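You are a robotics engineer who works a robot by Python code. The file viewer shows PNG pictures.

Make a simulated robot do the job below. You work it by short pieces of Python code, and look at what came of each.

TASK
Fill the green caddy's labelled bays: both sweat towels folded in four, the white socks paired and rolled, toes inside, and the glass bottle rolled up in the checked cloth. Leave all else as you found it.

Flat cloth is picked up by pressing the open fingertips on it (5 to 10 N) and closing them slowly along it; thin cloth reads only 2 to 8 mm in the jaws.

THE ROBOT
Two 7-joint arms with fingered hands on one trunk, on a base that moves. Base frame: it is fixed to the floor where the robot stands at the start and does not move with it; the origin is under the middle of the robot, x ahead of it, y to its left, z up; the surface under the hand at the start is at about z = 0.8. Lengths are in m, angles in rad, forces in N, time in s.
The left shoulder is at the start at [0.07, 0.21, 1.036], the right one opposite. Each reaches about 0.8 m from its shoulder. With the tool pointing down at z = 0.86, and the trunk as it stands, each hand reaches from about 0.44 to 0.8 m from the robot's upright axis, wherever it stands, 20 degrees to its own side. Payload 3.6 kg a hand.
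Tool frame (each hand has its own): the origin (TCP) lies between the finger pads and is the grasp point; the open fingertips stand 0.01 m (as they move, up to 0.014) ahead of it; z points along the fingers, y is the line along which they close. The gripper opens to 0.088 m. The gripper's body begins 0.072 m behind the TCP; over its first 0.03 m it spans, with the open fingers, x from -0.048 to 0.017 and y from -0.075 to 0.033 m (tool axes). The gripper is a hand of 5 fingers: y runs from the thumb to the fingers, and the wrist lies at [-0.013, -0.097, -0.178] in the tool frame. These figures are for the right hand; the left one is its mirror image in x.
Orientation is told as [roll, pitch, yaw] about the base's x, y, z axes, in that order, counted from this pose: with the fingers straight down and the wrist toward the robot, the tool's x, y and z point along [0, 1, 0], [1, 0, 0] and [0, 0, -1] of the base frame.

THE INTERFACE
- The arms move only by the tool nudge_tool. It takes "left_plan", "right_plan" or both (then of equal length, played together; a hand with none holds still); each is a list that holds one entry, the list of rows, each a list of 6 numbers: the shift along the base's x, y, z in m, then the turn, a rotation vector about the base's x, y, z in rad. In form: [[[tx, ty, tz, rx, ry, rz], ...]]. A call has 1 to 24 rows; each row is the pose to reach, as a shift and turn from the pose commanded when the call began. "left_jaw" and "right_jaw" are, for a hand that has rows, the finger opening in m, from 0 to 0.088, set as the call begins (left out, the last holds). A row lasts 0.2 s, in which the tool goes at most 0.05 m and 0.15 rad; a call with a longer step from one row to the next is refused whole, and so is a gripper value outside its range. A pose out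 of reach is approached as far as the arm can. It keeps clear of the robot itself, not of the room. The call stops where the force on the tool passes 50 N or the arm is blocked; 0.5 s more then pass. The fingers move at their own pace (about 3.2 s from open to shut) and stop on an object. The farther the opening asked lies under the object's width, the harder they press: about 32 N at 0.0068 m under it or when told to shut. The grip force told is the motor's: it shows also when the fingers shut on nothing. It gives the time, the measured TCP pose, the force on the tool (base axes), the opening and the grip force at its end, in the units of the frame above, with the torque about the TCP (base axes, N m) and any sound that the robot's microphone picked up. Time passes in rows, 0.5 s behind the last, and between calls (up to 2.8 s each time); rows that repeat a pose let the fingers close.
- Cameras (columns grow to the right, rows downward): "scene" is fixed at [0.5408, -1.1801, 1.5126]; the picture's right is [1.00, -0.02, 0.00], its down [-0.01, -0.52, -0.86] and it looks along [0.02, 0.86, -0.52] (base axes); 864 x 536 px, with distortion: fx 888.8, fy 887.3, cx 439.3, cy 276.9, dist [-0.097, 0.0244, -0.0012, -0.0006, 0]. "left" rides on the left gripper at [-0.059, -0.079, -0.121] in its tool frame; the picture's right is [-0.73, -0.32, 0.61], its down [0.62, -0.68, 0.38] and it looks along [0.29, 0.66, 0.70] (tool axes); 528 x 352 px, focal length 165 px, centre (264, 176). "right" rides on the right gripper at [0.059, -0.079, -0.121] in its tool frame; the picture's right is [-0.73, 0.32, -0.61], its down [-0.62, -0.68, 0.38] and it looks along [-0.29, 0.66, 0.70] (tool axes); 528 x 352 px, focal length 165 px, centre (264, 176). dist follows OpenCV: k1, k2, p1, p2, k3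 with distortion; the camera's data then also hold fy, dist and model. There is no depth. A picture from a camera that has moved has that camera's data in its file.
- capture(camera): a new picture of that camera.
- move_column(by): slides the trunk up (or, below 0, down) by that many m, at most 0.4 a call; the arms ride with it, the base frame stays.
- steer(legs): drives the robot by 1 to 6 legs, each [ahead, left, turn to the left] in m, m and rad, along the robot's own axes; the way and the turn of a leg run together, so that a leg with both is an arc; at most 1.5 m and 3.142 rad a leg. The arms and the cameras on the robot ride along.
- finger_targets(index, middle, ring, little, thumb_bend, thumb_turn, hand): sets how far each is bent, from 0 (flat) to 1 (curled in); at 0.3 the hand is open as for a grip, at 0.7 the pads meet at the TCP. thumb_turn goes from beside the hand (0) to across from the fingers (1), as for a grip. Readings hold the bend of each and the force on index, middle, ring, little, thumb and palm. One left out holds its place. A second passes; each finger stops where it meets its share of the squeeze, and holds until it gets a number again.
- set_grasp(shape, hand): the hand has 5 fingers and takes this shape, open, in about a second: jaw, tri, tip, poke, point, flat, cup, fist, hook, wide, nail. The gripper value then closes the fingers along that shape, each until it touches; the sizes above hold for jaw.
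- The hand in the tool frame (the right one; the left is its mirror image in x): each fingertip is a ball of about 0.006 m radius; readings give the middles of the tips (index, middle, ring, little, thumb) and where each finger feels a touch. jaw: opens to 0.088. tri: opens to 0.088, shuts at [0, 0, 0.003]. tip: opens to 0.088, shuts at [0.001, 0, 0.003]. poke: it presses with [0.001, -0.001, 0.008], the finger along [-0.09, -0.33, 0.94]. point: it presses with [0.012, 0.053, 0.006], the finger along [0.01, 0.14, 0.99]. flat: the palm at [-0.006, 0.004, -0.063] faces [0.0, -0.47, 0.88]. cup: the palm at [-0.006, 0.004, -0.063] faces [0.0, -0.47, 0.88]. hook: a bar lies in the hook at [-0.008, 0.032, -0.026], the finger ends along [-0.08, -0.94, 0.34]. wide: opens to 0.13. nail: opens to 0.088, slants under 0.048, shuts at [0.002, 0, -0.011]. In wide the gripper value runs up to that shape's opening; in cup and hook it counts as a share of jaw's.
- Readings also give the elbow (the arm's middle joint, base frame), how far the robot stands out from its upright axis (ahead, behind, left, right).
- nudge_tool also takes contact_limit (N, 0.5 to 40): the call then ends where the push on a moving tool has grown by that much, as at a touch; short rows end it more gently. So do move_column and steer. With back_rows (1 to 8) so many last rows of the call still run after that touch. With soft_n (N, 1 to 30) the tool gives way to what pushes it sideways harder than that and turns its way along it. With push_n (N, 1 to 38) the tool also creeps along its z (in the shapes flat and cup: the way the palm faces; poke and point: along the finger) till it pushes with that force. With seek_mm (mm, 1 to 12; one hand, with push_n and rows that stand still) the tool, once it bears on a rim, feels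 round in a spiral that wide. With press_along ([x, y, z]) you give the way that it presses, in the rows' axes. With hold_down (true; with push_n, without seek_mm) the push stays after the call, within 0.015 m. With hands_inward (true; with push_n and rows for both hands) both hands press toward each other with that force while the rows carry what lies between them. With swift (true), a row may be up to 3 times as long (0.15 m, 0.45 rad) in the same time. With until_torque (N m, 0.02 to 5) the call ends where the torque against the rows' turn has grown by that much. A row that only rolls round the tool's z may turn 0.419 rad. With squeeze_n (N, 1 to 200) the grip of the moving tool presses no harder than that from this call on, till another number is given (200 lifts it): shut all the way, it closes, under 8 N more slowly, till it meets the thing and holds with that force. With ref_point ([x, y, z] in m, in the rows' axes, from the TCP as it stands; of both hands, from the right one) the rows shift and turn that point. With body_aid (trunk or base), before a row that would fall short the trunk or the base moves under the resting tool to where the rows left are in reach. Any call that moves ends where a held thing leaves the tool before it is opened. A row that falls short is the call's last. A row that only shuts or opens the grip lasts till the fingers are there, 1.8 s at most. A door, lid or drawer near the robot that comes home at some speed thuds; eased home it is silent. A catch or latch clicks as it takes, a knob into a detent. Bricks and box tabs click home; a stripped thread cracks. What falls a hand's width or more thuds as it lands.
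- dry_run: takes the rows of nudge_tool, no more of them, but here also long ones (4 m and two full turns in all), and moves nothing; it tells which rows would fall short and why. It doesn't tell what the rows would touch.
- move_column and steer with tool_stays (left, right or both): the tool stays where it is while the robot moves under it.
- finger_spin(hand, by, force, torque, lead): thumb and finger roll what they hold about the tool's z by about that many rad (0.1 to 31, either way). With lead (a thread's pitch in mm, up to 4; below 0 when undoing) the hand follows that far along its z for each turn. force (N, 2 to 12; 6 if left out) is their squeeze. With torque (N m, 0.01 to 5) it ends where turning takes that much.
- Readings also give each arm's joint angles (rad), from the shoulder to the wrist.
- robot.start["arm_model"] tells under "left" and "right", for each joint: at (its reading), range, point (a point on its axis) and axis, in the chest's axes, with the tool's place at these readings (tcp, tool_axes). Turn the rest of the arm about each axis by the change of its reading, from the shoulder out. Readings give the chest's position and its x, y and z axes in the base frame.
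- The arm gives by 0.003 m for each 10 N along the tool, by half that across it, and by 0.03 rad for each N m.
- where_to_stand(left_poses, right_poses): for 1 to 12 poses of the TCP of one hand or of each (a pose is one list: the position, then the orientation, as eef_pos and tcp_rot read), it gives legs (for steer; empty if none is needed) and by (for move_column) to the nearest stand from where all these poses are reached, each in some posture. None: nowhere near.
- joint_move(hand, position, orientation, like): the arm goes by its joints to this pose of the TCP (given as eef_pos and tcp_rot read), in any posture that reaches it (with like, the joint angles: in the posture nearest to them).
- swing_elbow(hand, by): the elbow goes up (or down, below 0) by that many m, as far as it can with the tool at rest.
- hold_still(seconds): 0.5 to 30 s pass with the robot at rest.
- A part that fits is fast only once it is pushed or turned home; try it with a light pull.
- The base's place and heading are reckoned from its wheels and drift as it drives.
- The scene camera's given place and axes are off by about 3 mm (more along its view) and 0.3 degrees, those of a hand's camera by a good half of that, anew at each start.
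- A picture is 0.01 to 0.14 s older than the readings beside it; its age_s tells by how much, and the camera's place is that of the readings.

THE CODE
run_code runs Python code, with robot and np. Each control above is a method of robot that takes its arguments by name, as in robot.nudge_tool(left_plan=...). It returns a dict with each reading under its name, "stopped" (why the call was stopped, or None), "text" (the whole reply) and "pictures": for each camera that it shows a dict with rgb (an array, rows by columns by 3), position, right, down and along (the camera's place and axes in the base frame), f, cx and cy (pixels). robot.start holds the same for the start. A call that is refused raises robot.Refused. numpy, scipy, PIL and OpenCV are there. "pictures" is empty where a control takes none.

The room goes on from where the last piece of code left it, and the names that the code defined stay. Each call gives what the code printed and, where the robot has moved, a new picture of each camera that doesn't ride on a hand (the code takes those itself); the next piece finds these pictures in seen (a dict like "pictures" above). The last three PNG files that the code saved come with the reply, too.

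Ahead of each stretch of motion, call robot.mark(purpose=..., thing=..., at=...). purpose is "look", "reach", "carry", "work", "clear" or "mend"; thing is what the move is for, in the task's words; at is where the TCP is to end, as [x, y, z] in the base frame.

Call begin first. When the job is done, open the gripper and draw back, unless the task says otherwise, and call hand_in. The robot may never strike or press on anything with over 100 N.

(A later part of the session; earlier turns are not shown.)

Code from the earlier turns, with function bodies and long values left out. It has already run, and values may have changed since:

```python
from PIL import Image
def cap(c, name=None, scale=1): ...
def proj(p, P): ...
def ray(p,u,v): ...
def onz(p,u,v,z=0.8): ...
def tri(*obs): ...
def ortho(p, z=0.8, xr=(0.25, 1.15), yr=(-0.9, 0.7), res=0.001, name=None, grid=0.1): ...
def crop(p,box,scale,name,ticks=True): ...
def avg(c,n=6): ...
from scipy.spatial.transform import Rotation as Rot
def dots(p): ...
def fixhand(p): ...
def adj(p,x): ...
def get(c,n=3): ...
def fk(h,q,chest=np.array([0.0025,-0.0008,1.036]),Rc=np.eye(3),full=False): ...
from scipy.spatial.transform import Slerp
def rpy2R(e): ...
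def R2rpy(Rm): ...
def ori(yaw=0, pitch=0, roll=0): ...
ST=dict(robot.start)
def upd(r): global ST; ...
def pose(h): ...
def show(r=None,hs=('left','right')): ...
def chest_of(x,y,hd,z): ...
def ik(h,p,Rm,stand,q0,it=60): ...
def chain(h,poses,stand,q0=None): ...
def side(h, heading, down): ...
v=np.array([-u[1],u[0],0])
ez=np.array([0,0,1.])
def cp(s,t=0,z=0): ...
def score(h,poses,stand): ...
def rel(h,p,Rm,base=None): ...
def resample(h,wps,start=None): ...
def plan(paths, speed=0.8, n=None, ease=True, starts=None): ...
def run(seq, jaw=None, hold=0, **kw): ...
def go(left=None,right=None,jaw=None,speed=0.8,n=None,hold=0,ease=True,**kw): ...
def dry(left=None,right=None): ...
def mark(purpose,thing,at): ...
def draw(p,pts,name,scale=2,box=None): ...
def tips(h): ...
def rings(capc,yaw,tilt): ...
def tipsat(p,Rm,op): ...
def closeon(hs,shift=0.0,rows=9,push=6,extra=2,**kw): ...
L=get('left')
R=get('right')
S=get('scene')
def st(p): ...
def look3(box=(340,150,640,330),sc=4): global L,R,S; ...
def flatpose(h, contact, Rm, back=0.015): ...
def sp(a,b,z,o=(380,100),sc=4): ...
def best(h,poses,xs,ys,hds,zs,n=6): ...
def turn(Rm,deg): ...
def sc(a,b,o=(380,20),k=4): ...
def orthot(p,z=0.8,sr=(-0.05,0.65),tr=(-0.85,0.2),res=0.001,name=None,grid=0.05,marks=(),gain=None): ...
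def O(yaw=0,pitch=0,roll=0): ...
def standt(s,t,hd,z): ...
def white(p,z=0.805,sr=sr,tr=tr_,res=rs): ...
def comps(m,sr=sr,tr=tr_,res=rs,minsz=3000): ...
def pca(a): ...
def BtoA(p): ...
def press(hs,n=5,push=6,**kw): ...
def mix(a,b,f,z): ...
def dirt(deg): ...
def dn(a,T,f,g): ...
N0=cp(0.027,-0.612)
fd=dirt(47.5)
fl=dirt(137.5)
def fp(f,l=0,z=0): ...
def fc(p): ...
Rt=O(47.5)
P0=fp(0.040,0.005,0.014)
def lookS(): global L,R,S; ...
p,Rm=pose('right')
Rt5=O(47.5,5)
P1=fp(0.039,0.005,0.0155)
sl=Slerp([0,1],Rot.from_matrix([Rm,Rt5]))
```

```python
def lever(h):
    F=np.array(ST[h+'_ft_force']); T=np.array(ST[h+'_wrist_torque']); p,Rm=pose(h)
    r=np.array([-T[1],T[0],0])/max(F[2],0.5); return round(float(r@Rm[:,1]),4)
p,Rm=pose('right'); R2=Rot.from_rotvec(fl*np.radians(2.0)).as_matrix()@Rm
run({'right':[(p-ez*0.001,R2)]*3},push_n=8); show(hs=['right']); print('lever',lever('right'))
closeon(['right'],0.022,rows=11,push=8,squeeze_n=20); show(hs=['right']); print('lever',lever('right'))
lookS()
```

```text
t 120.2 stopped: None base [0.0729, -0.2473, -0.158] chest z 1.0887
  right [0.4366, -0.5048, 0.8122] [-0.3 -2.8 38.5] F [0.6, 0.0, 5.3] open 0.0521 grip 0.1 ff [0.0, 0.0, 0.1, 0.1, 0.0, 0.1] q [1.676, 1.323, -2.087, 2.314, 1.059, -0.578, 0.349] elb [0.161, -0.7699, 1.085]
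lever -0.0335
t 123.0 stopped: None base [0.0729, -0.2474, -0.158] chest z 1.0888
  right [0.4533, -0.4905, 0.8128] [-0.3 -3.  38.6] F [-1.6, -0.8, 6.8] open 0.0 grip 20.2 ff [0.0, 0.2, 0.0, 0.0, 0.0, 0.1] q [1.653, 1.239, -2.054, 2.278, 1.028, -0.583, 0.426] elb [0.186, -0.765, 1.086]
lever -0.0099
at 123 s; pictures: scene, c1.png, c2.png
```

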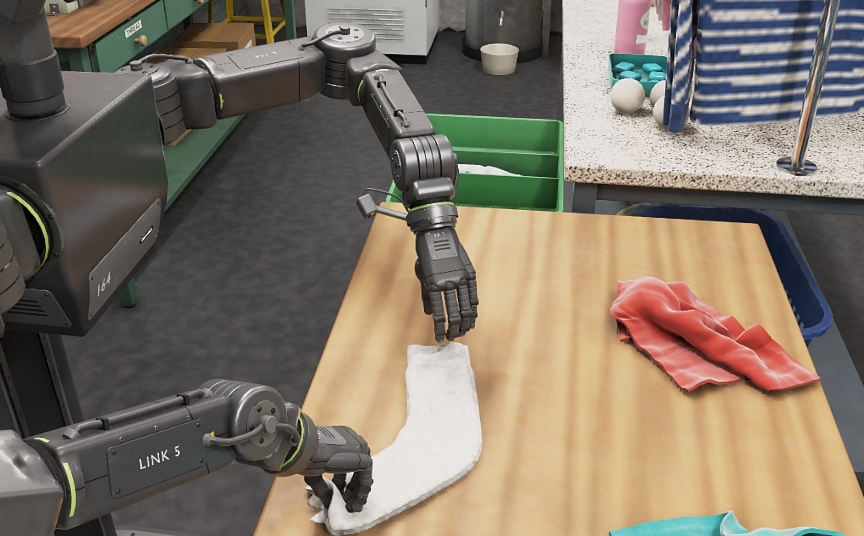

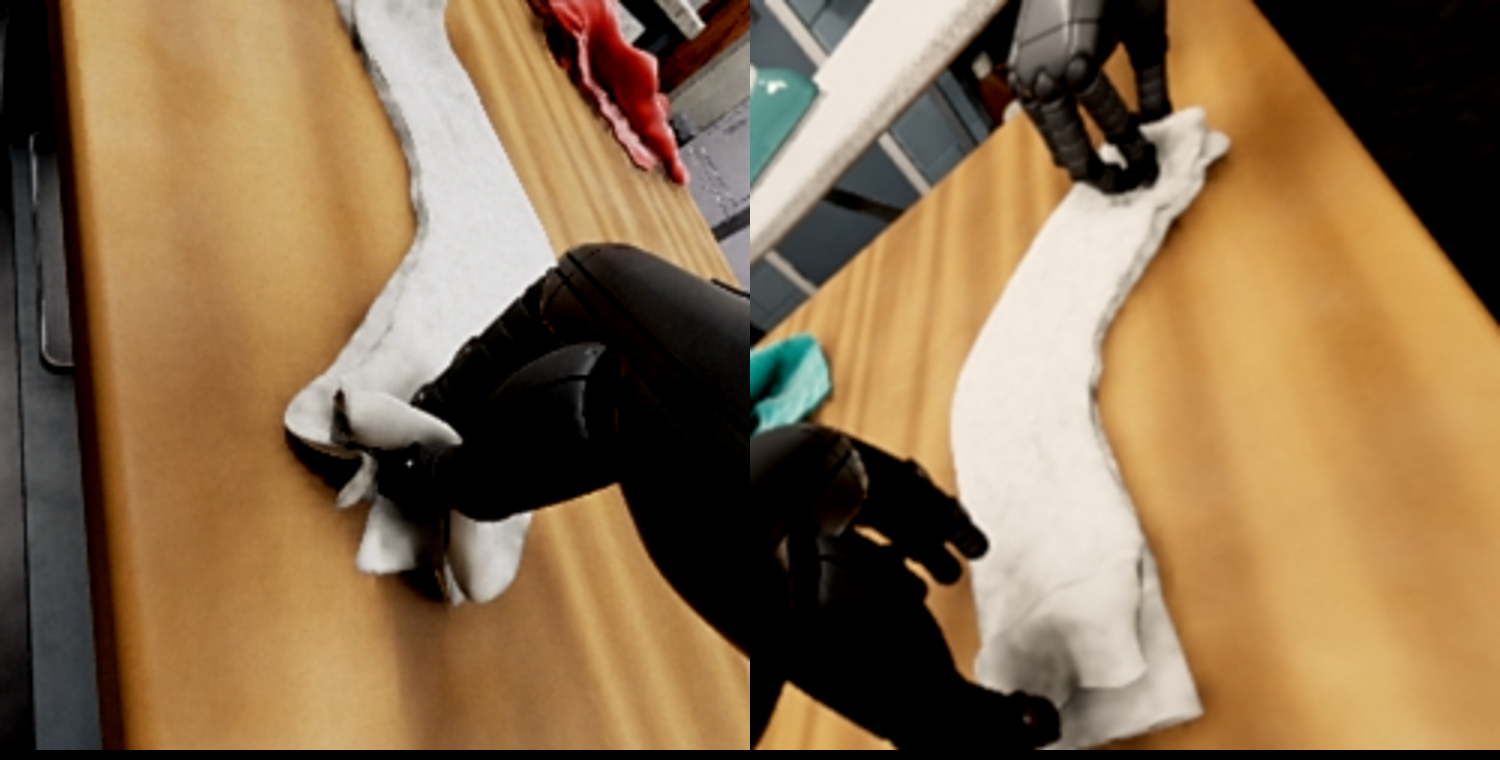

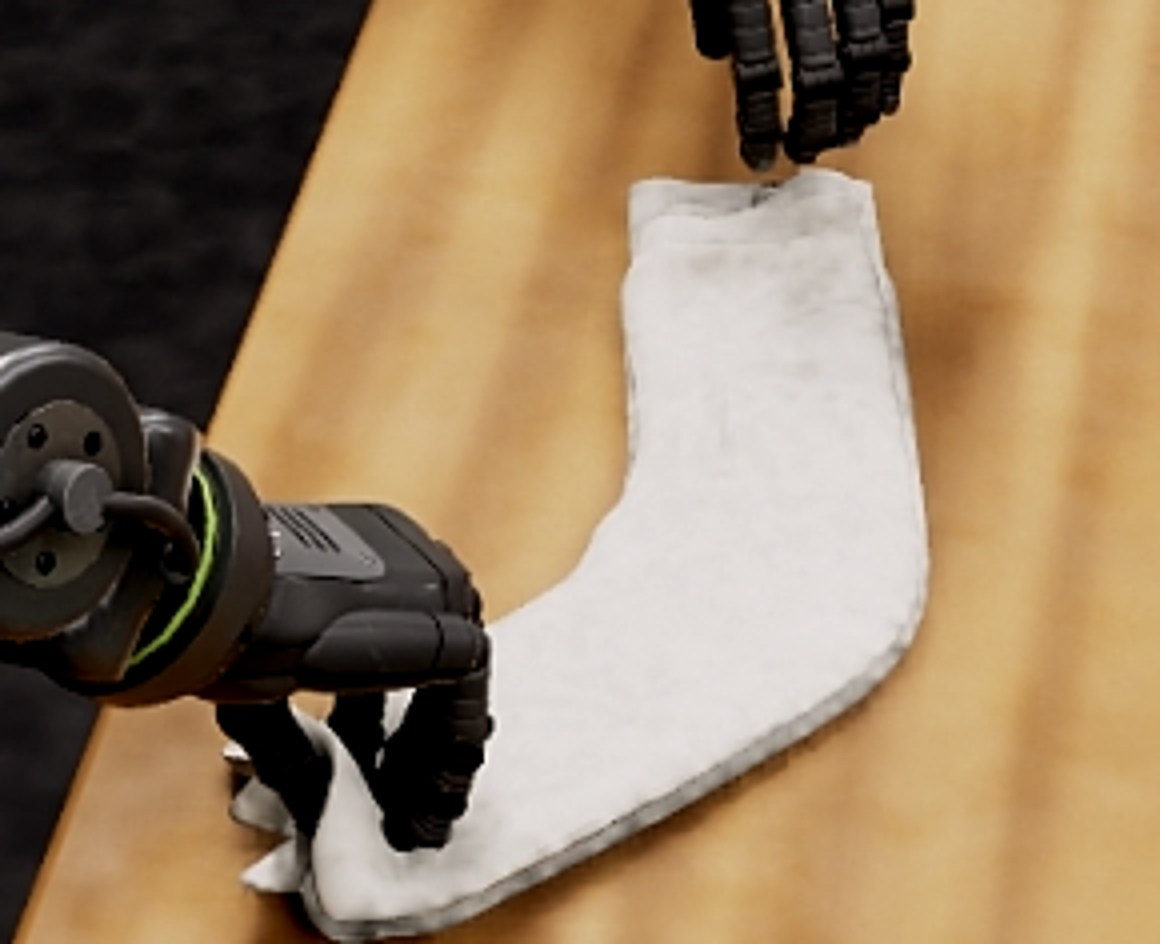

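```python
p,Rm=pose('right'); print(fc(p)); l0=fc(p)[1]
mark('work','white socks',fp(0.125,l0,0.025))
go(right=[(fp(0.072,l0,0.034),O(47.5,-8)),(fp(0.095,l0,0.045),O(47.5,-22)),(fp(0.117,l0,0.037),O(47.5,-34)),(fp(0.125,l0,0.025),O(47.5,-40))],n=14); show(hs=['right'])
lookS()
```

```text
[0.0614 0.0064 0.0128]
t 127.1 stopped: None base [0.0729, -0.2473, -0.158] chest z 1.0898
  right [0.5035, -0.4523, 0.8227] [-0.2 40.1 37.9] F [-2.4, -1.0, 1.1] open 0.0 grip 19.3 ff [0.1, 0.0, 0.0, 0.0, 0.0, 0.1] q [1.747, 0.532, -2.021, 1.703, 1.693, -1.248, 0.288] elb [0.359, -0.642, 1.126]
at 127 s; pictures: scene, c1.png, c2.png
```

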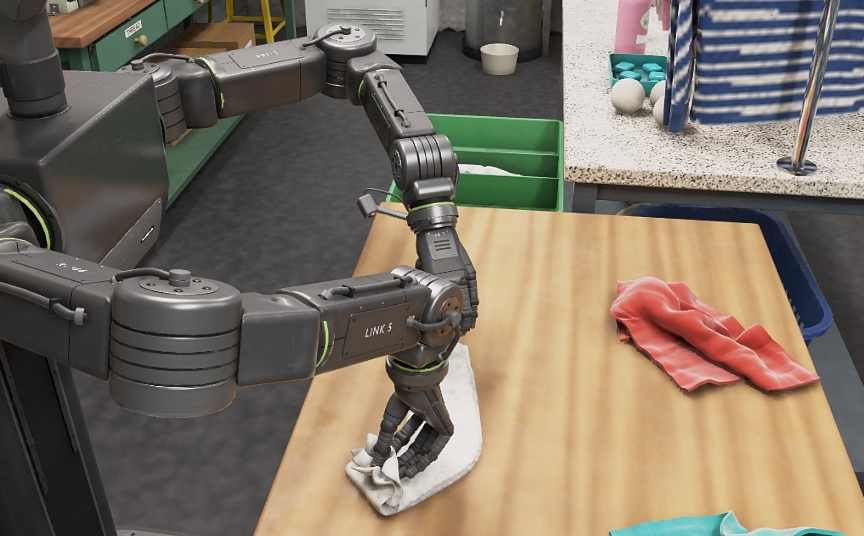

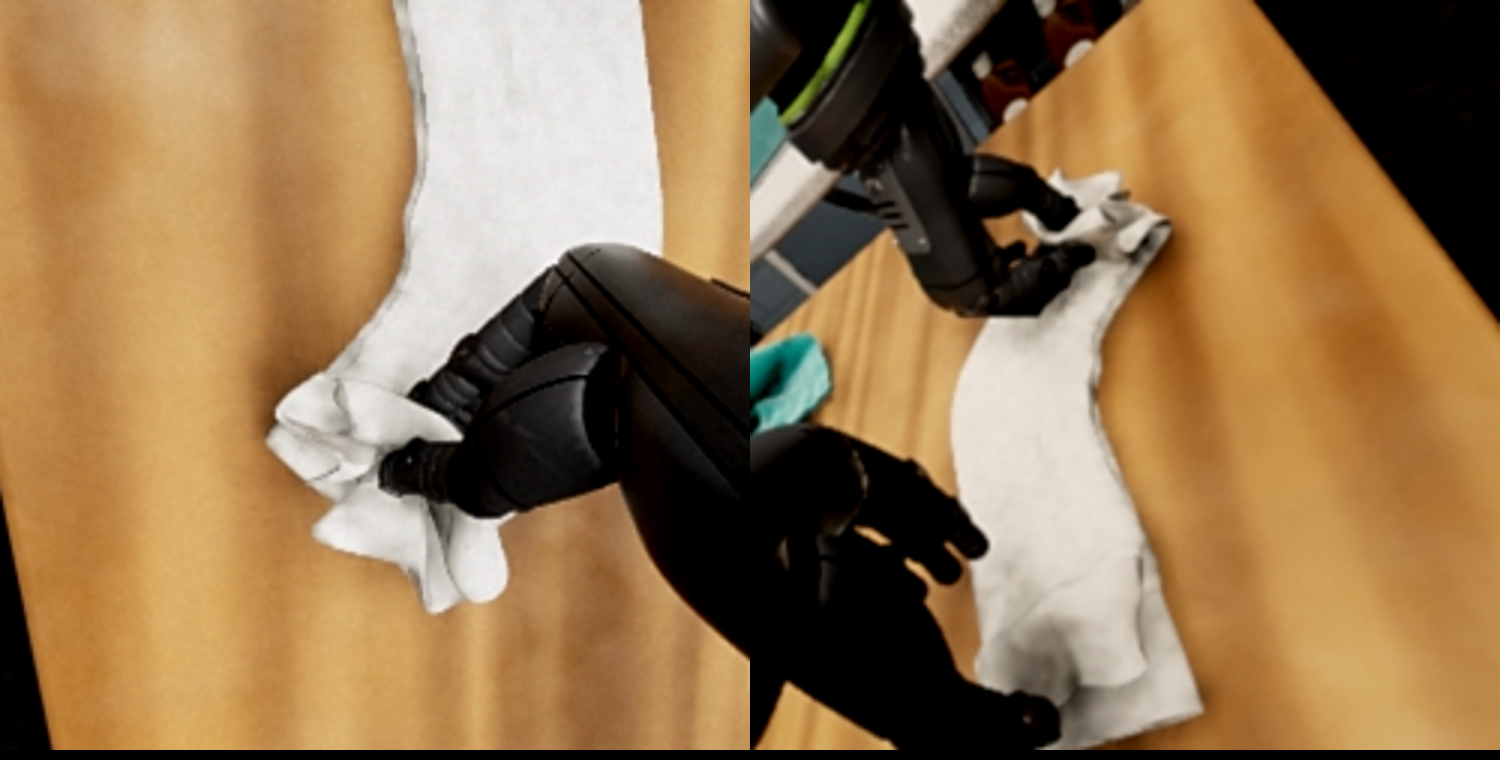

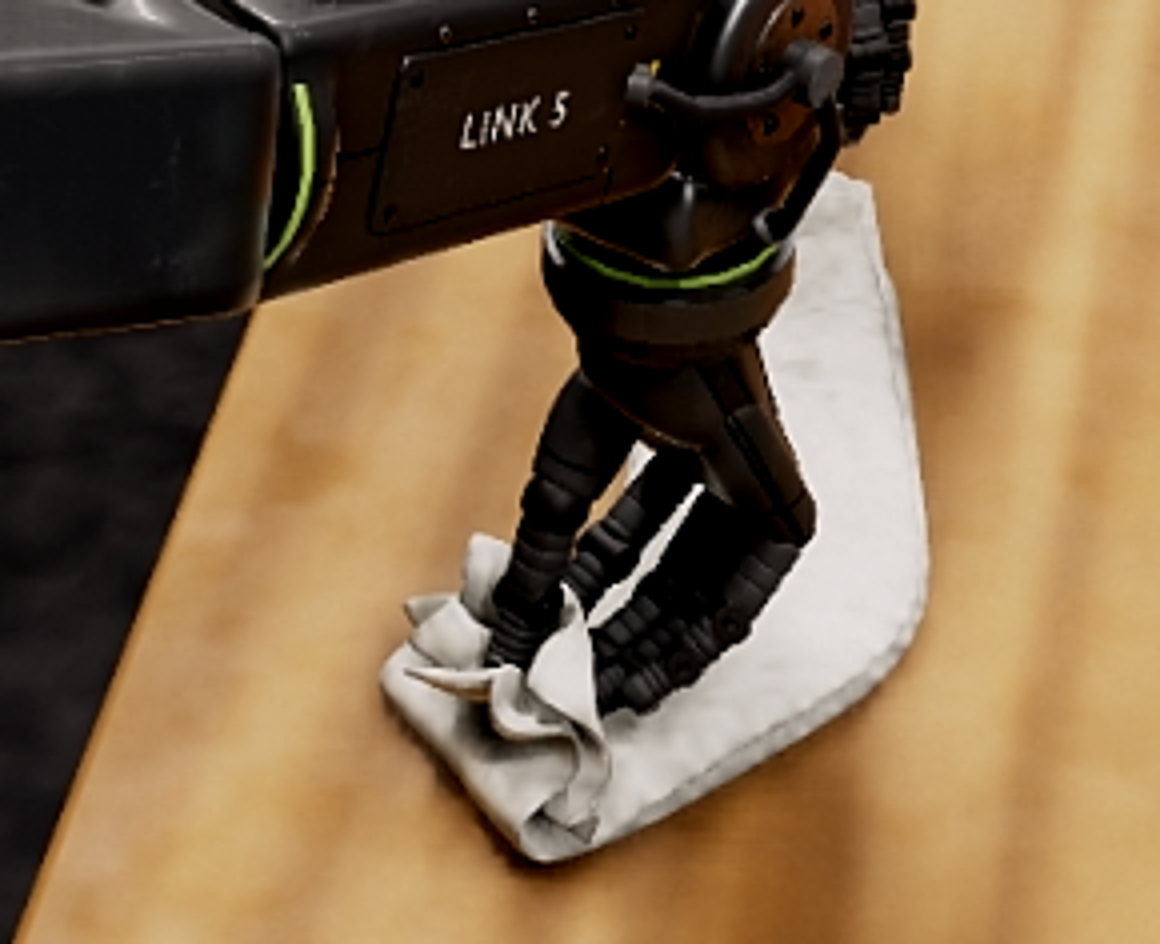

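```python
p,Rm=pose('right')
mark('clear','white socks',fp(0.15,l0,0.07))
run({'right':[(p+fd*0.014*(i+1)/5+ez*0.005*(i+1)/5,Rm) for i in range(5)]},jaw={'right':0.02})
go(right=[(fp(0.158,l0,0.036),O(47.5,-38)),(fp(0.16,l0,0.06),O(47.5,-25)),(fp(0.11,l0,0.085),O(47.5,5))],n=12); show(hs=['right'])
lookS()
```

```text
t 131.5 stopped: None base [0.0729, -0.2473, -0.158] chest z 1.0886
  right [0.4913, -0.4608, 0.8843] [ 0.1 -4.8 38.6] F [0.5, 0.2, 0.4] open 0.0224 grip 0.1 ff [0.0, 0.1, 0.0, 0.1, 0.0, 0.1] q [1.852, 1.115, -2.018, 2.244, 1.25, -0.653, 0.442] elb [0.219, -0.752, 1.121]
at 131 s; pictures: scene, c1.png, c2.png
```

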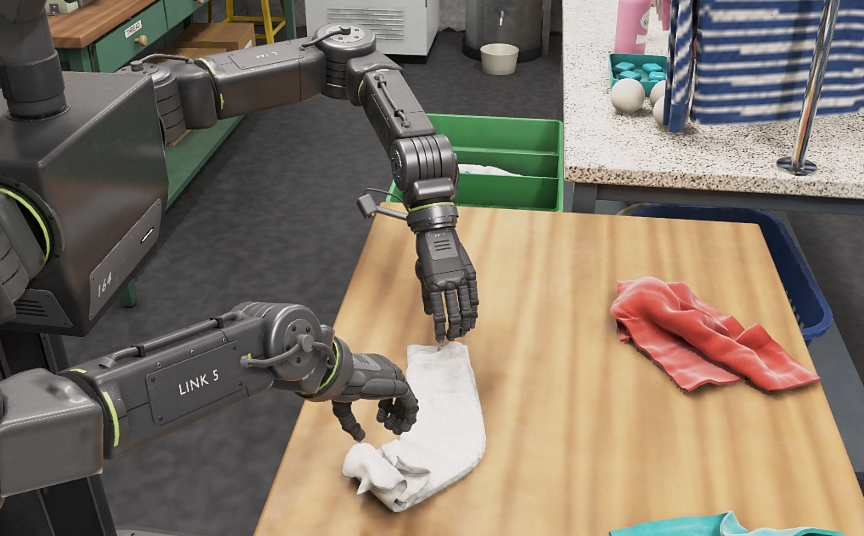

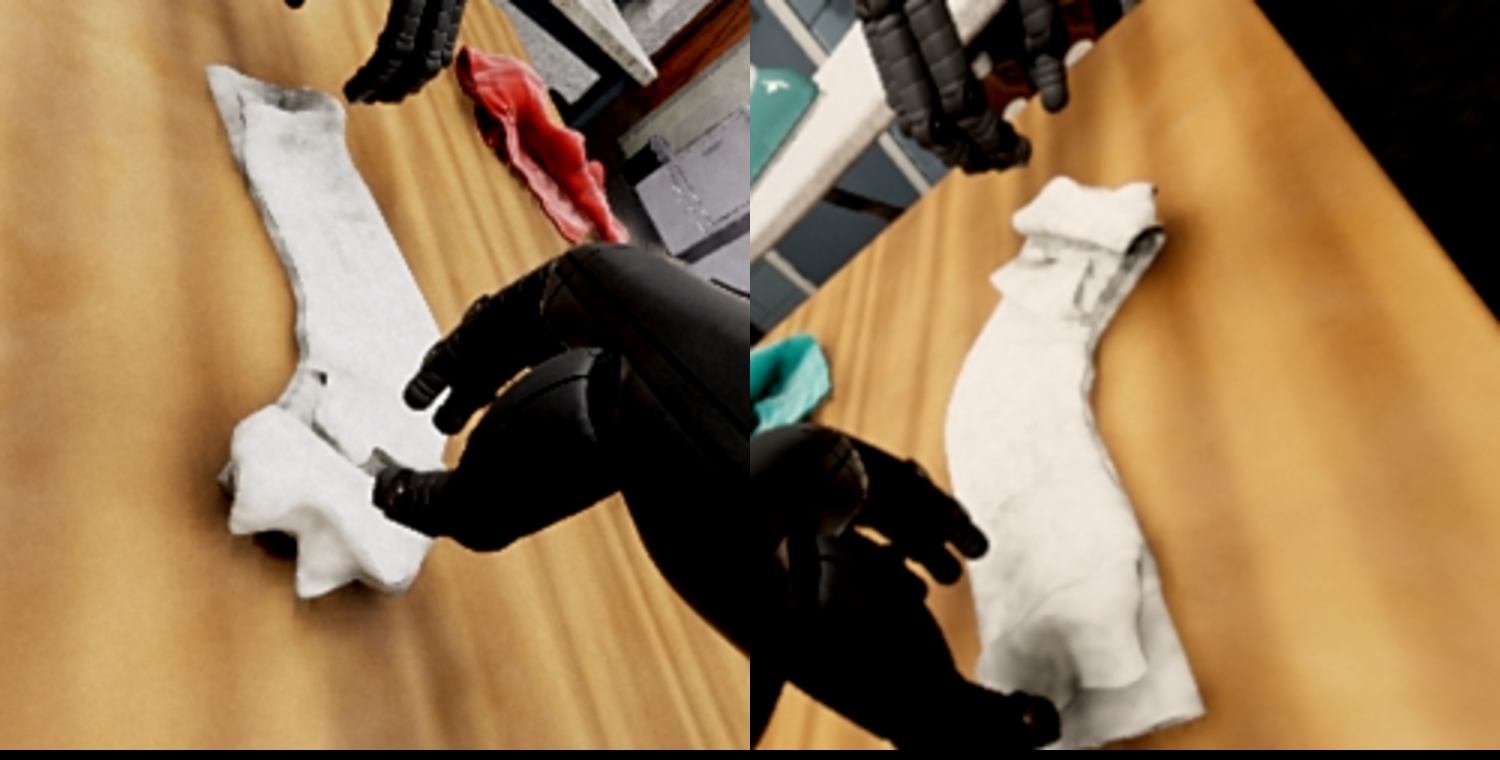

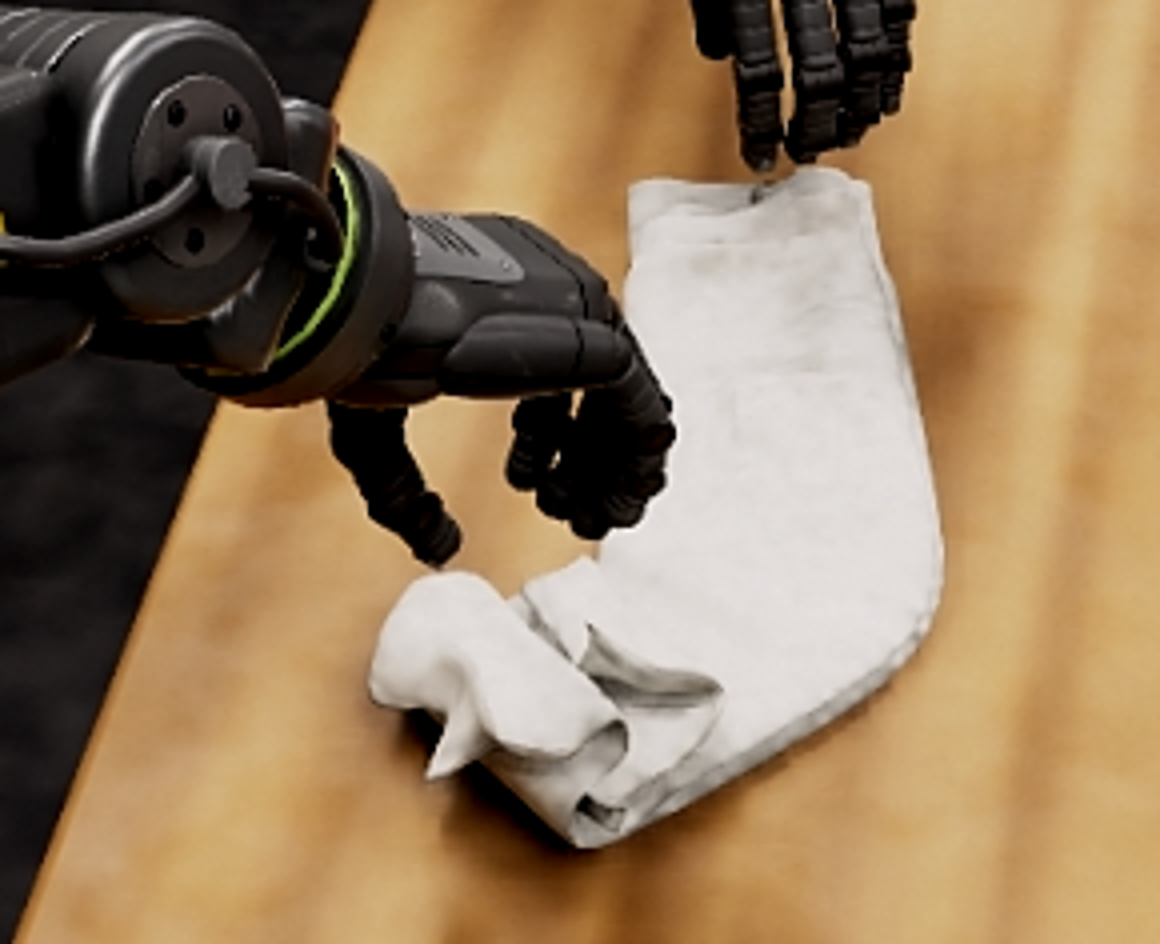

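```python
def s2(a,b): return (S,250+a/4-.5,300+b/4-.5)
def r2(a,b): return (R,120+a/3-.5,60+b/3-.5)
def l2(a,b): return (L,190+(a-750)/3-.5,b/3-.5)
for n,o in dict(tip1=(s2(428,778),r2(300,598)),tip2=(s2(374,700),r2(234,533)),ridgeL=(s2(455,573),r2(275,405)),ridgeR=(s2(622,725),l2(1015,218)),Btoe=(s2(722,690),l2(990,278)),BtoeL=(s2(590,558),r2(320,372))).items():
    X,r_=tri(*o); print(n,fc(X),np.round(r_,4))
print('fold R',fc(onz(*s2(582,846),0.803)),'fold L',fc(onz(*r2(220,480),0.806)))
orthot(S,0.806,(-0.0,0.3),(-0.62,-0.22),0.0004,'c1.png',0.05,gain=(100,255)); orthot(R,0.806,(-0.0,0.3),(-0.62,-0.22),0.0004,'c2.png',0.05,gain=(100,255))
```

```text
tip1 [ 0.0758 -0.0093  0.0134] [0.0017 0.0017]
tip2 [0.082 0.024 0.014] [0.0023 0.0023]
ridgeL [0.122  0.0393 0.029 ] [0.0036 0.0036]
ridgeR [ 0.1139 -0.0446  0.0349] [0.0006 0.0006]
Btoe [ 0.1489 -0.0449  0.0265] [0.0014 0.0014]
BtoeL [0.1596 0.0291 0.0176] [0.0009 0.0009]
fold R [ 0.0966 -0.0474  0.003 ] fold L [0.1006 0.0368 0.006 ]
at 131 s; pictures: c1.png, c2.png
```

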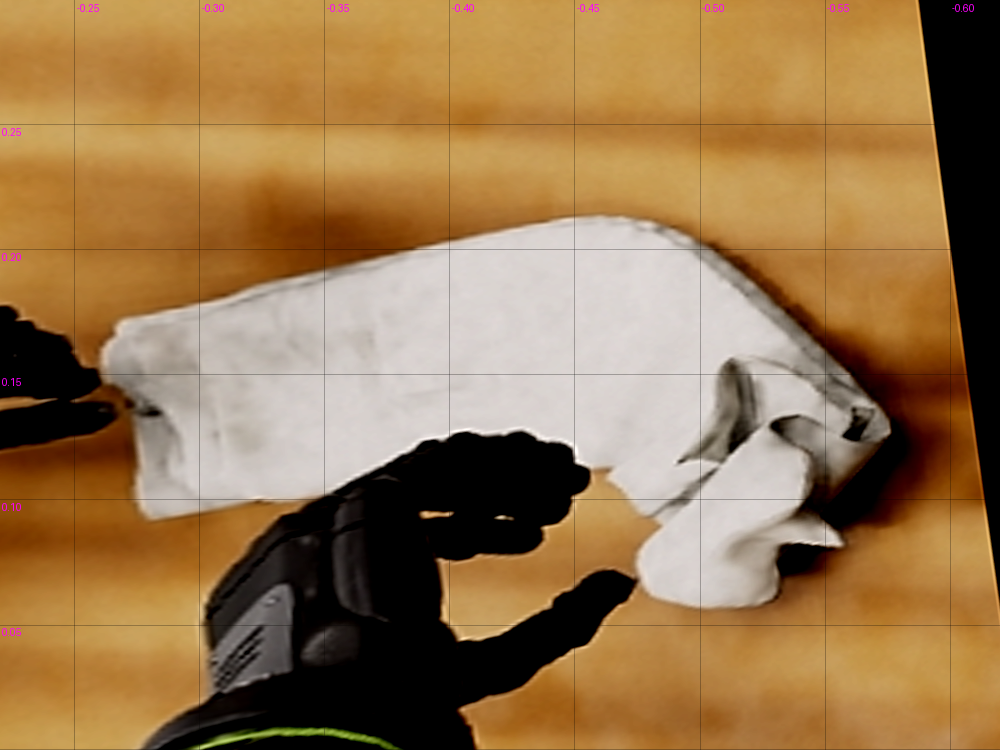

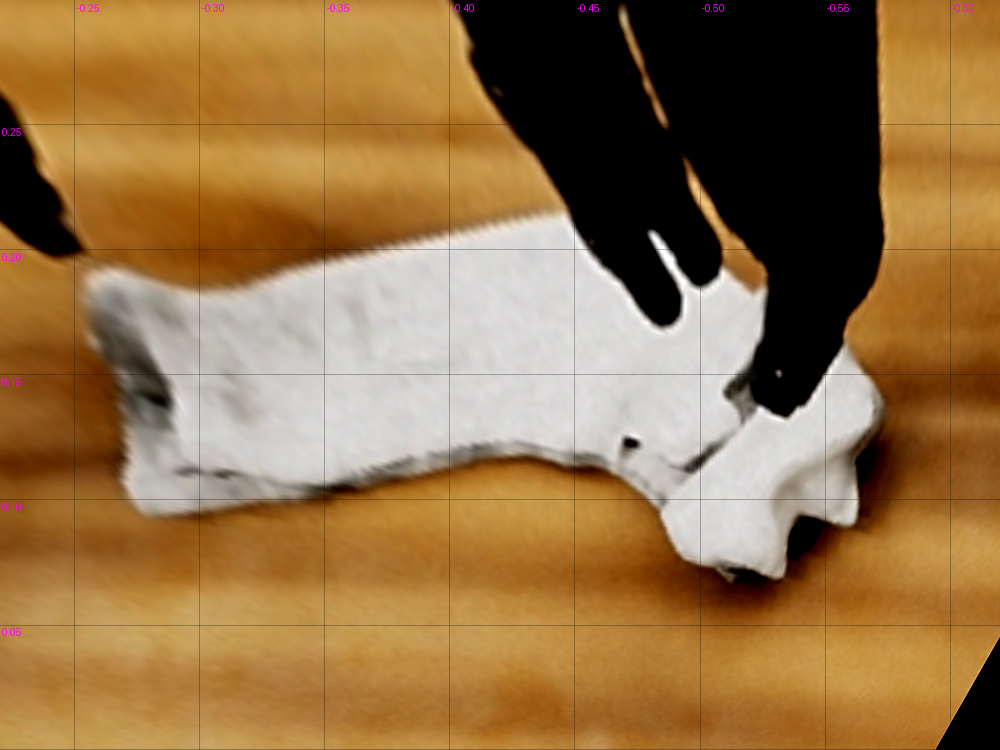

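```python
def grasproll(front,yaw,op,z,pitch=5,close=0.008,via=None):
    # front: point on the table where the fingertips come down; the thumb comes from behind
    d=dirt(yaw); Rm=O(yaw,pitch); P=front-d*(op/2+0.006); P[2]=0.8+z
    mark('reach','white socks',P)
    go(right=(via or [])+[(P+ez*0.04,Rm),(P,Rm)],jaw={'right':op},speed=0.5)
    n=int(np.ceil((op-close)/0.0275/0.2)); sh=(op-close)/2
    mark('work','white socks',P+d*sh)
    run({'right':[(P+d*sh*min(1,(i+1)/n),O(yaw,pitch*(1-0.6*min(1,(i+1)/n)))) for i in range(n+1)]},jaw={'right':close}); show(hs=['right'])
grasproll(fp(0.139,0.002),49,0.06,0.0145)
lookS()
```

```text
t 135.3 stopped: None base [0.0729, -0.2473, -0.158] chest z 1.09
  right [0.5086, -0.4523, 0.8161] [ 0.  -2.  39.7] F [-1.9, -0.7, 5.7] open 0.0078 grip 0.1 ff [0.0, 0.1, 0.0, 0.0, 0.1, 0.0] q [1.688, 0.981, -2.054, 2.103, 1.094, -0.569, 0.501] elb [0.259, -0.735, 1.099]
at 135 s; pictures: scene, c1.png, c2.png
```

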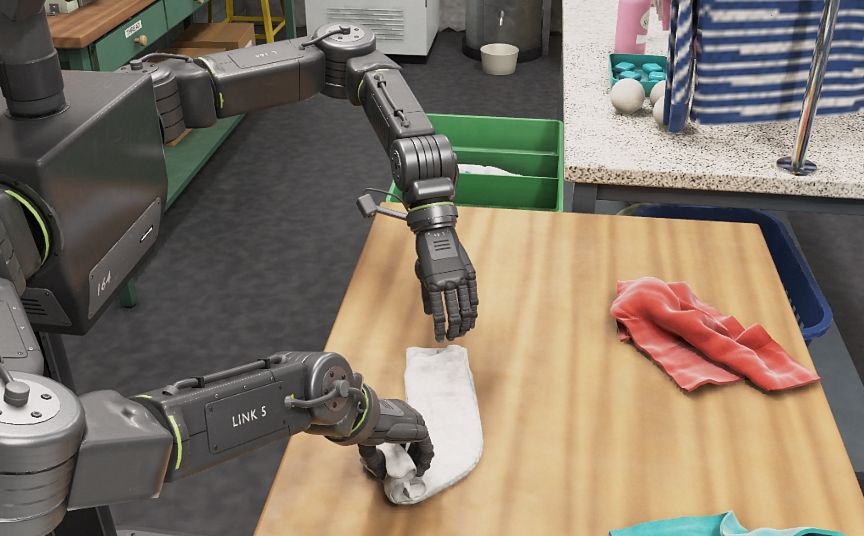

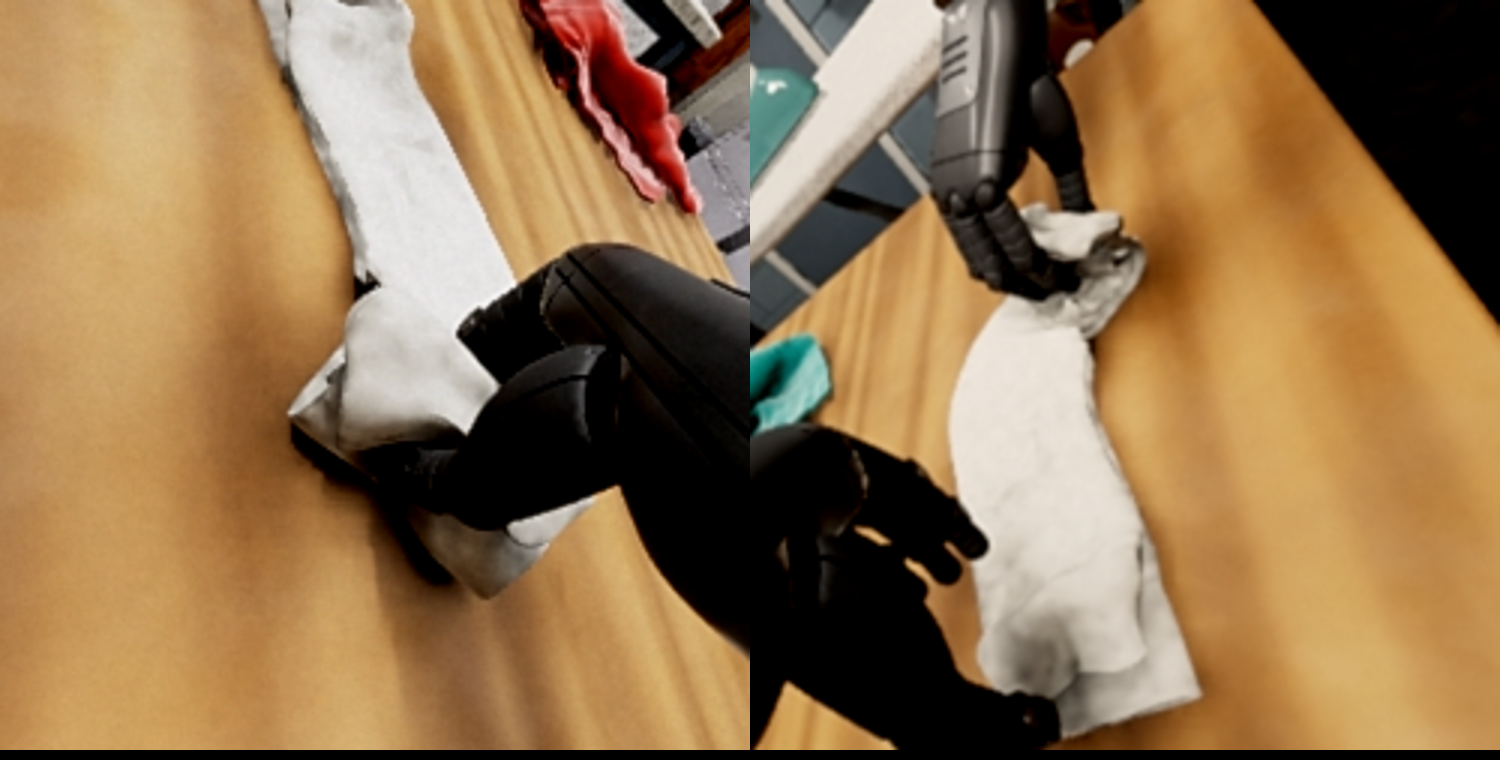

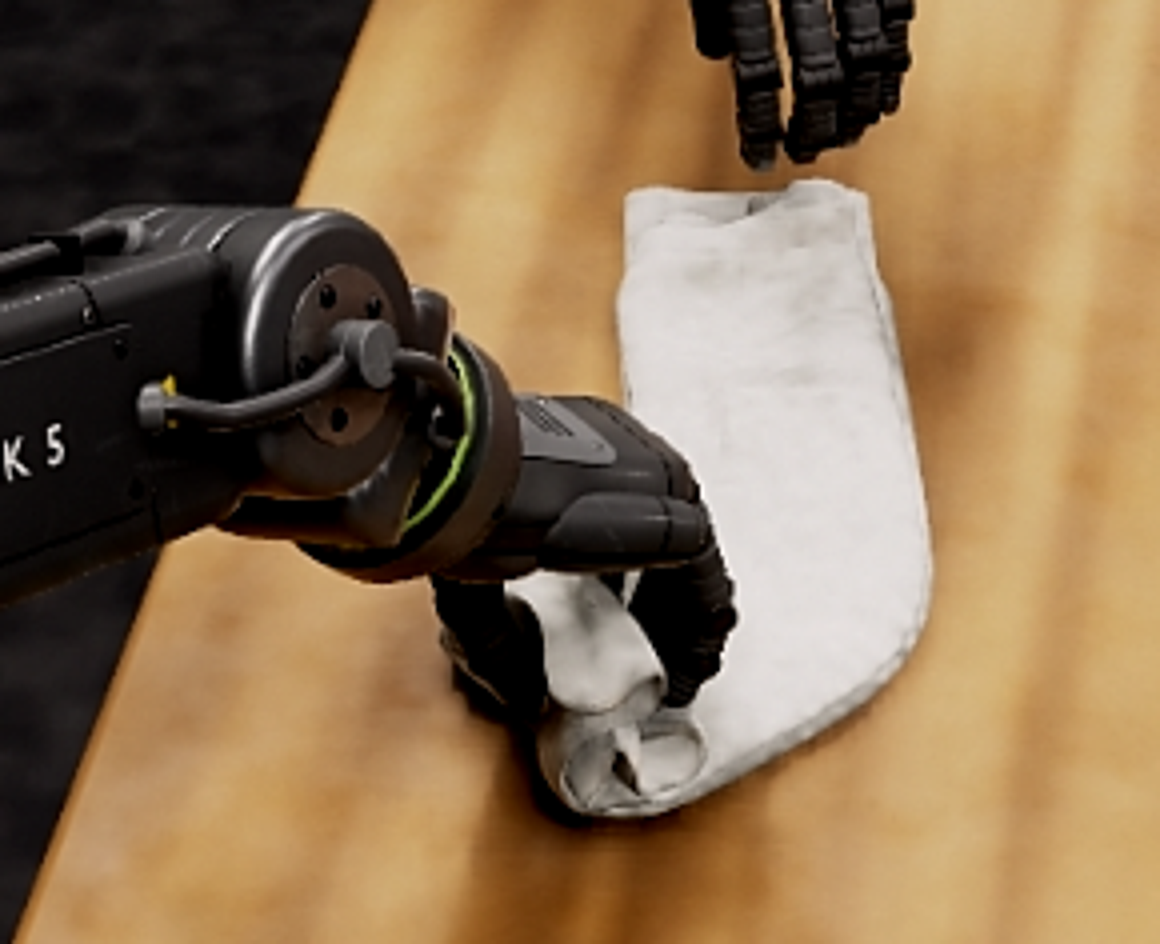

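```python
p,Rm=pose('right'); print(fc(p))
dry(right=[(fp(0.14,0.004,0.03),O(54,-25)),(fp(0.163,0.008,0.028),O(61,-50))])
dry(right=[(cp(0.165,-0.44,0.03),O(85,-45))])
dry(right=[(cp(0.15,-0.36,0.03),O(100,-45))])
sd=standt(-0.35,-0.38,0,1.09)
for z in (1.04,1.09,1.15,1.2):
    sd=standt(-0.35,-0.38,0,z)
    print(z,score('right',[(fp(0.163,0.008,0.028),O(61,-50)),(cp(0.165,-0.44,0.03),O(85,-50)),(cp(0.15,-0.36,0.03),O(100,-50)),(cp(0.14,-0.29,0.03),O(100,-50)),(cp(0.15,-0.36,0.015),O(100,5))],sd))
```

```text
[0.1285 0.0018 0.0161]
every row is in reach
every row is in reach
every row is in reach
1.04 [ 0.0419  0.0306  0.0242 -0.1924  0.3429]
1.09 [ 0.0774  0.0634  0.0527 -0.1204  0.3782]
1.15 [ 0.108   0.0899  0.0726 -0.0894  0.413 ]
1.2 [ 0.1264  0.1046  0.0814 -0.3484  0.4346]
at 135 s; pictures: scene
```

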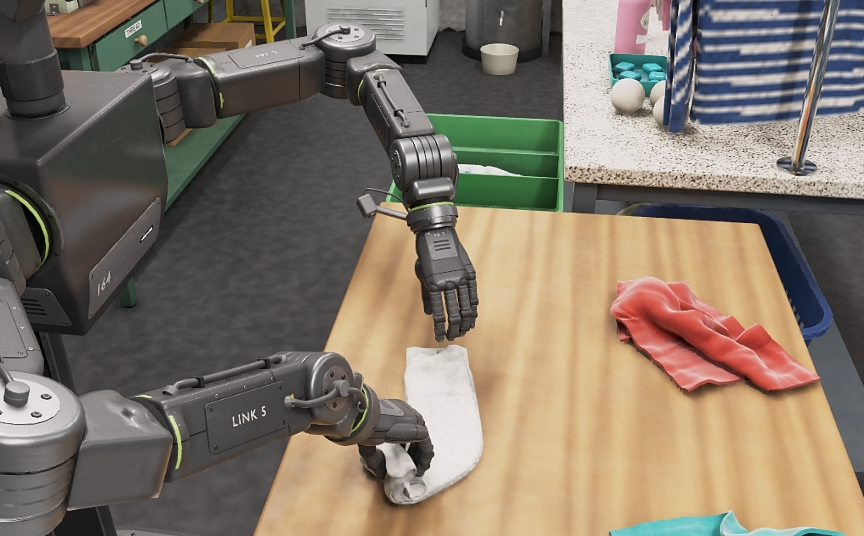

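```python
pl,Rl=pose('left')
mark('work','white socks',fp(0.165,0.008,0.028))
go(right=[(fp(0.138,0.003,0.028),O(52,-16)),(fp(0.153,0.006,0.033),O(57,-35)),(fp(0.165,0.009,0.028),O(61,-50))],left=[(pl+v*0.02+ez*0.015,Rl),(pl+v*0.055+ez*0.03,Rl),(pl+v*0.09+ez*0.04,Rl)],n=13); show(hs=['right'])
lookS()
```

```text
t 139.1 stopped: None base [0.0729, -0.2473, -0.158] chest z 1.0884
  right [0.5333, -0.4233, 0.8264] [ 0.4 49.8 52.7] F [-2.1, -0.9, 0.2] open 0.0089 grip 0.1 ff [0.0, 0.1, 0.1, 0.1, 0.1, 0.0] q [1.799, 0.227, -2.159, 1.417, 1.902, -1.316, -0.031] elb [0.397, -0.559, 1.142]
at 139 s; pictures: scene, c1.png, c2.png
```

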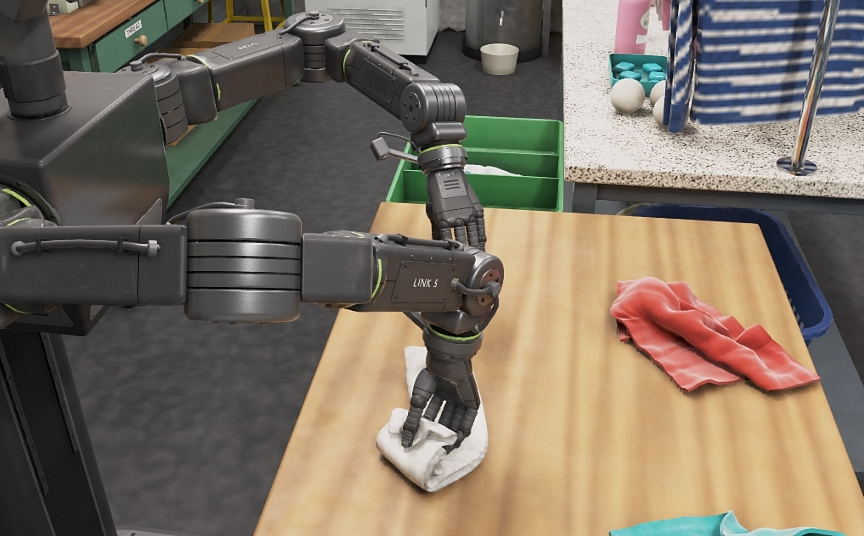

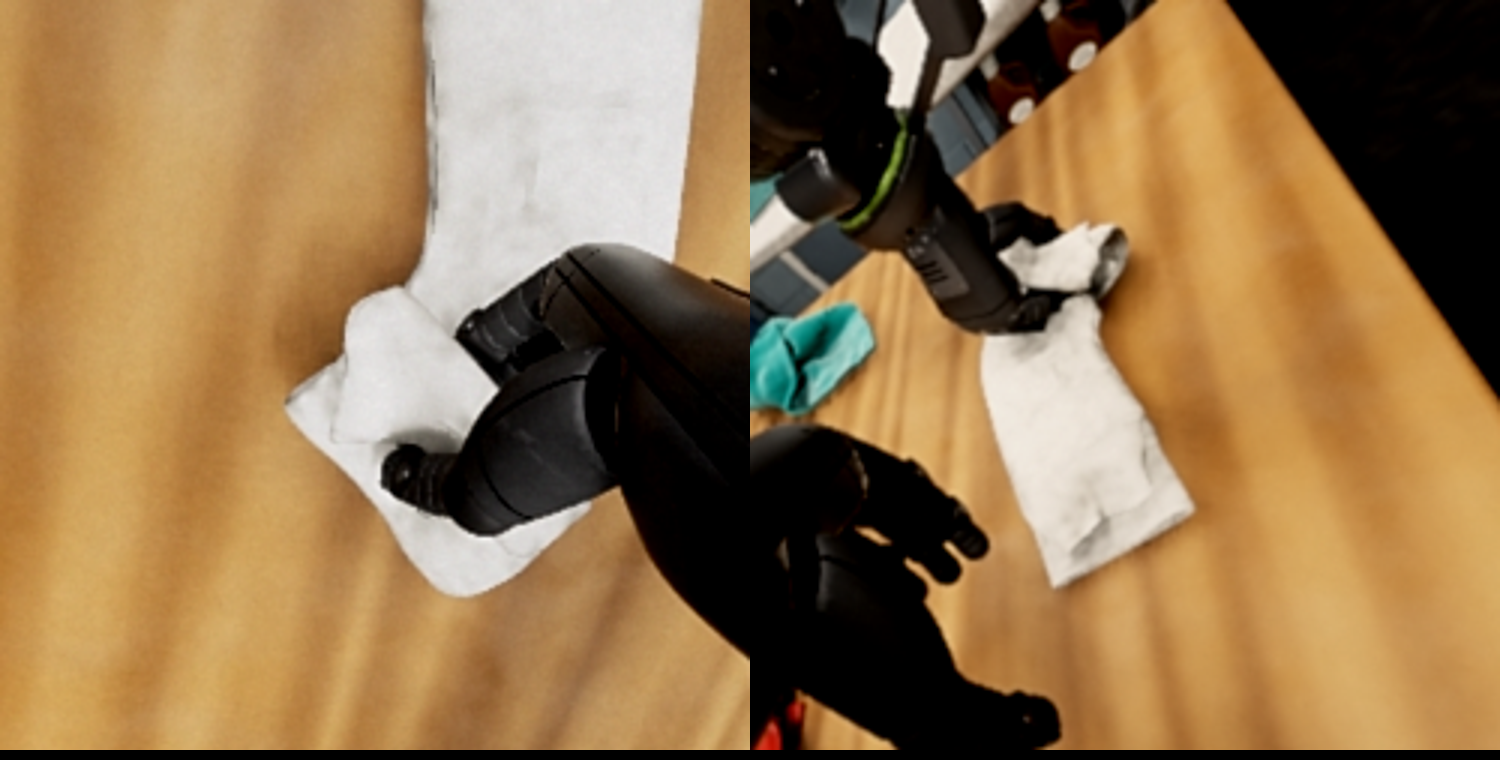

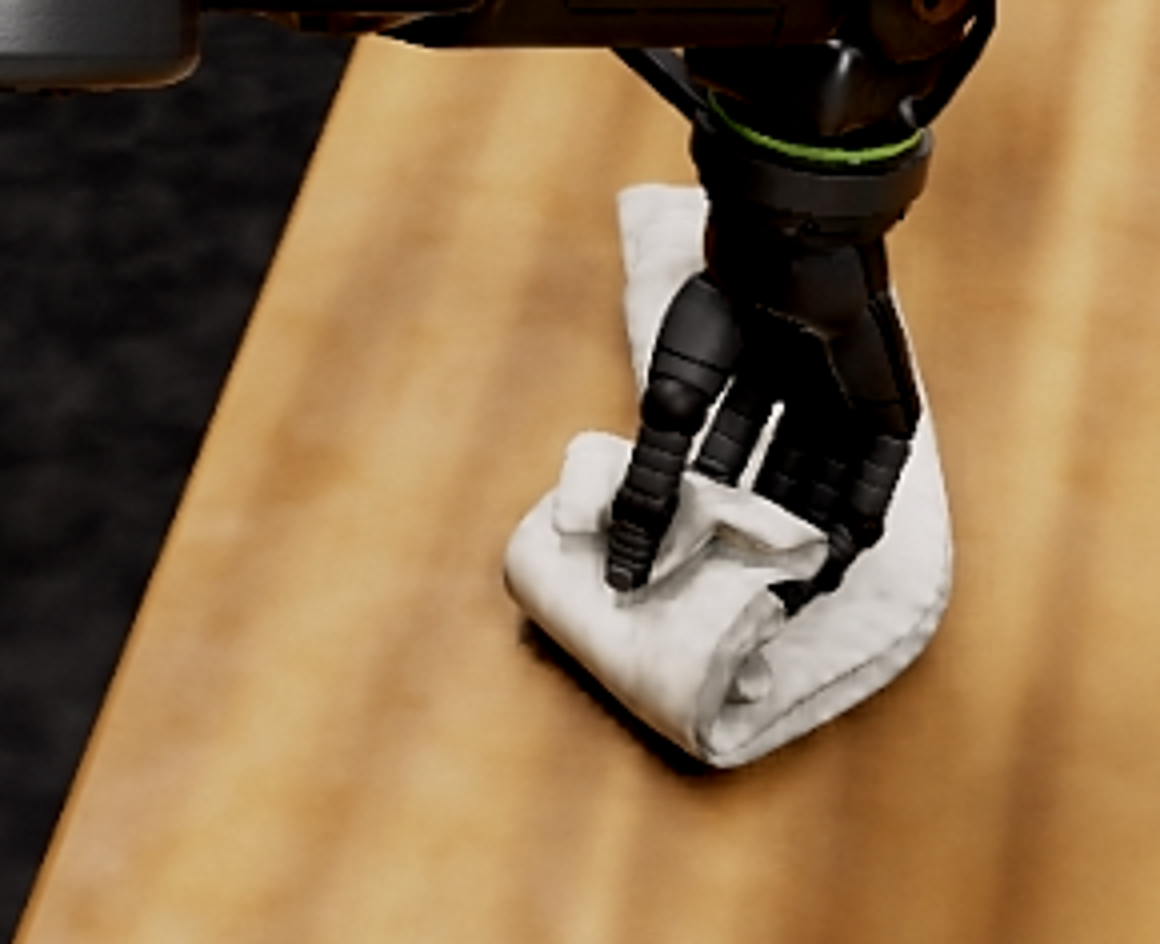

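```python
def slideout(yaw,op1=0.052,pit1=-14,fwd=0.008,dz=-0.002,nextpitch=3):
    p,Rm=pose('right'); T0=tips('right')[4]; op0=ST['right_opening']; d=dirt(yaw)
    pit0=-np.degrees(np.arcsin(np.clip(-Rm[2,1],-1,1)))
    F0=tips('right')[1]; n=int(np.ceil((op1-op0)/0.0275/0.2)); seq=[]
    for i in range(1,n+2):
        a=min(1,i/n); op=op0+(op1-op0)*a; T=T0+(d*fwd+ez*dz)*a
        pit=-np.degrees(np.arcsin(min(0.85,(T[2]-F0[2]+0.0*a)/(op+0.012))))
        Rq=O(yaw,max(pit,pit0)); seq.append((T-Rq@np.array([0,-(op/2+0.006),0.003]),Rq))
    # limit the turn per row
    out=[];Rp=Rm
    for (P,Rq),i in zip(seq,range(99)):
        rv=Rot.from_matrix(Rq@Rp.T).as_rotvec(); m=np.linalg.norm(rv)
        if m>0.14:
            a=min(1,(i+1)/n); op=op0+(op1-op0)*a; T=T0+(d*fwd+ez*dz)*a
            Rq=Rot.from_rotvec(rv*0.14/m).as_matrix()@Rp; P=T-Rq@np.array([0,-(op/2+0.006),0.003])
        out.append((P,Rq)); Rp=Rq
    mark('clear','white socks',out[-1][0]+ez*0.04)
    run({'right':out},jaw={'right':op1})
    p,Rm=pose('right')
    go(right=[(p+ez*0.022+d*0.004,Rm),(p+ez*0.045,O(yaw,nextpitch))],speed=0.6); show(hs=['right'])
print([fc(t) for t in tips('right')])
slideout(61)
lookS()
```

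```text
[array([0.1678, 0.0147, 0.0162]), array([0.1721, 0.0009, 0.0169]), array([ 0.1777, -0.0108,  0.0182]), array([ 0.1902, -0.0222,  0.0236]), array([0.1575, 0.0067, 0.0336])]
t 142.9 stopped: None base [0.0729, -0.2473, -0.158] chest z 1.088
  right [0.5532, -0.3993, 0.8728] [ 0.1 -3.1 51.9] F [0.1, 0.2, 0.2] open 0.0519 grip 0.1 ff [0.0, 0.0, 0.0, 0.1, 0.0, 0.0] q [1.826, 0.773, -2.026, 1.925, 1.611, -0.55, 0.056] elb [0.307, -0.697, 1.136]
at 143 s; pictures: scene, c1.png, c2.png
```

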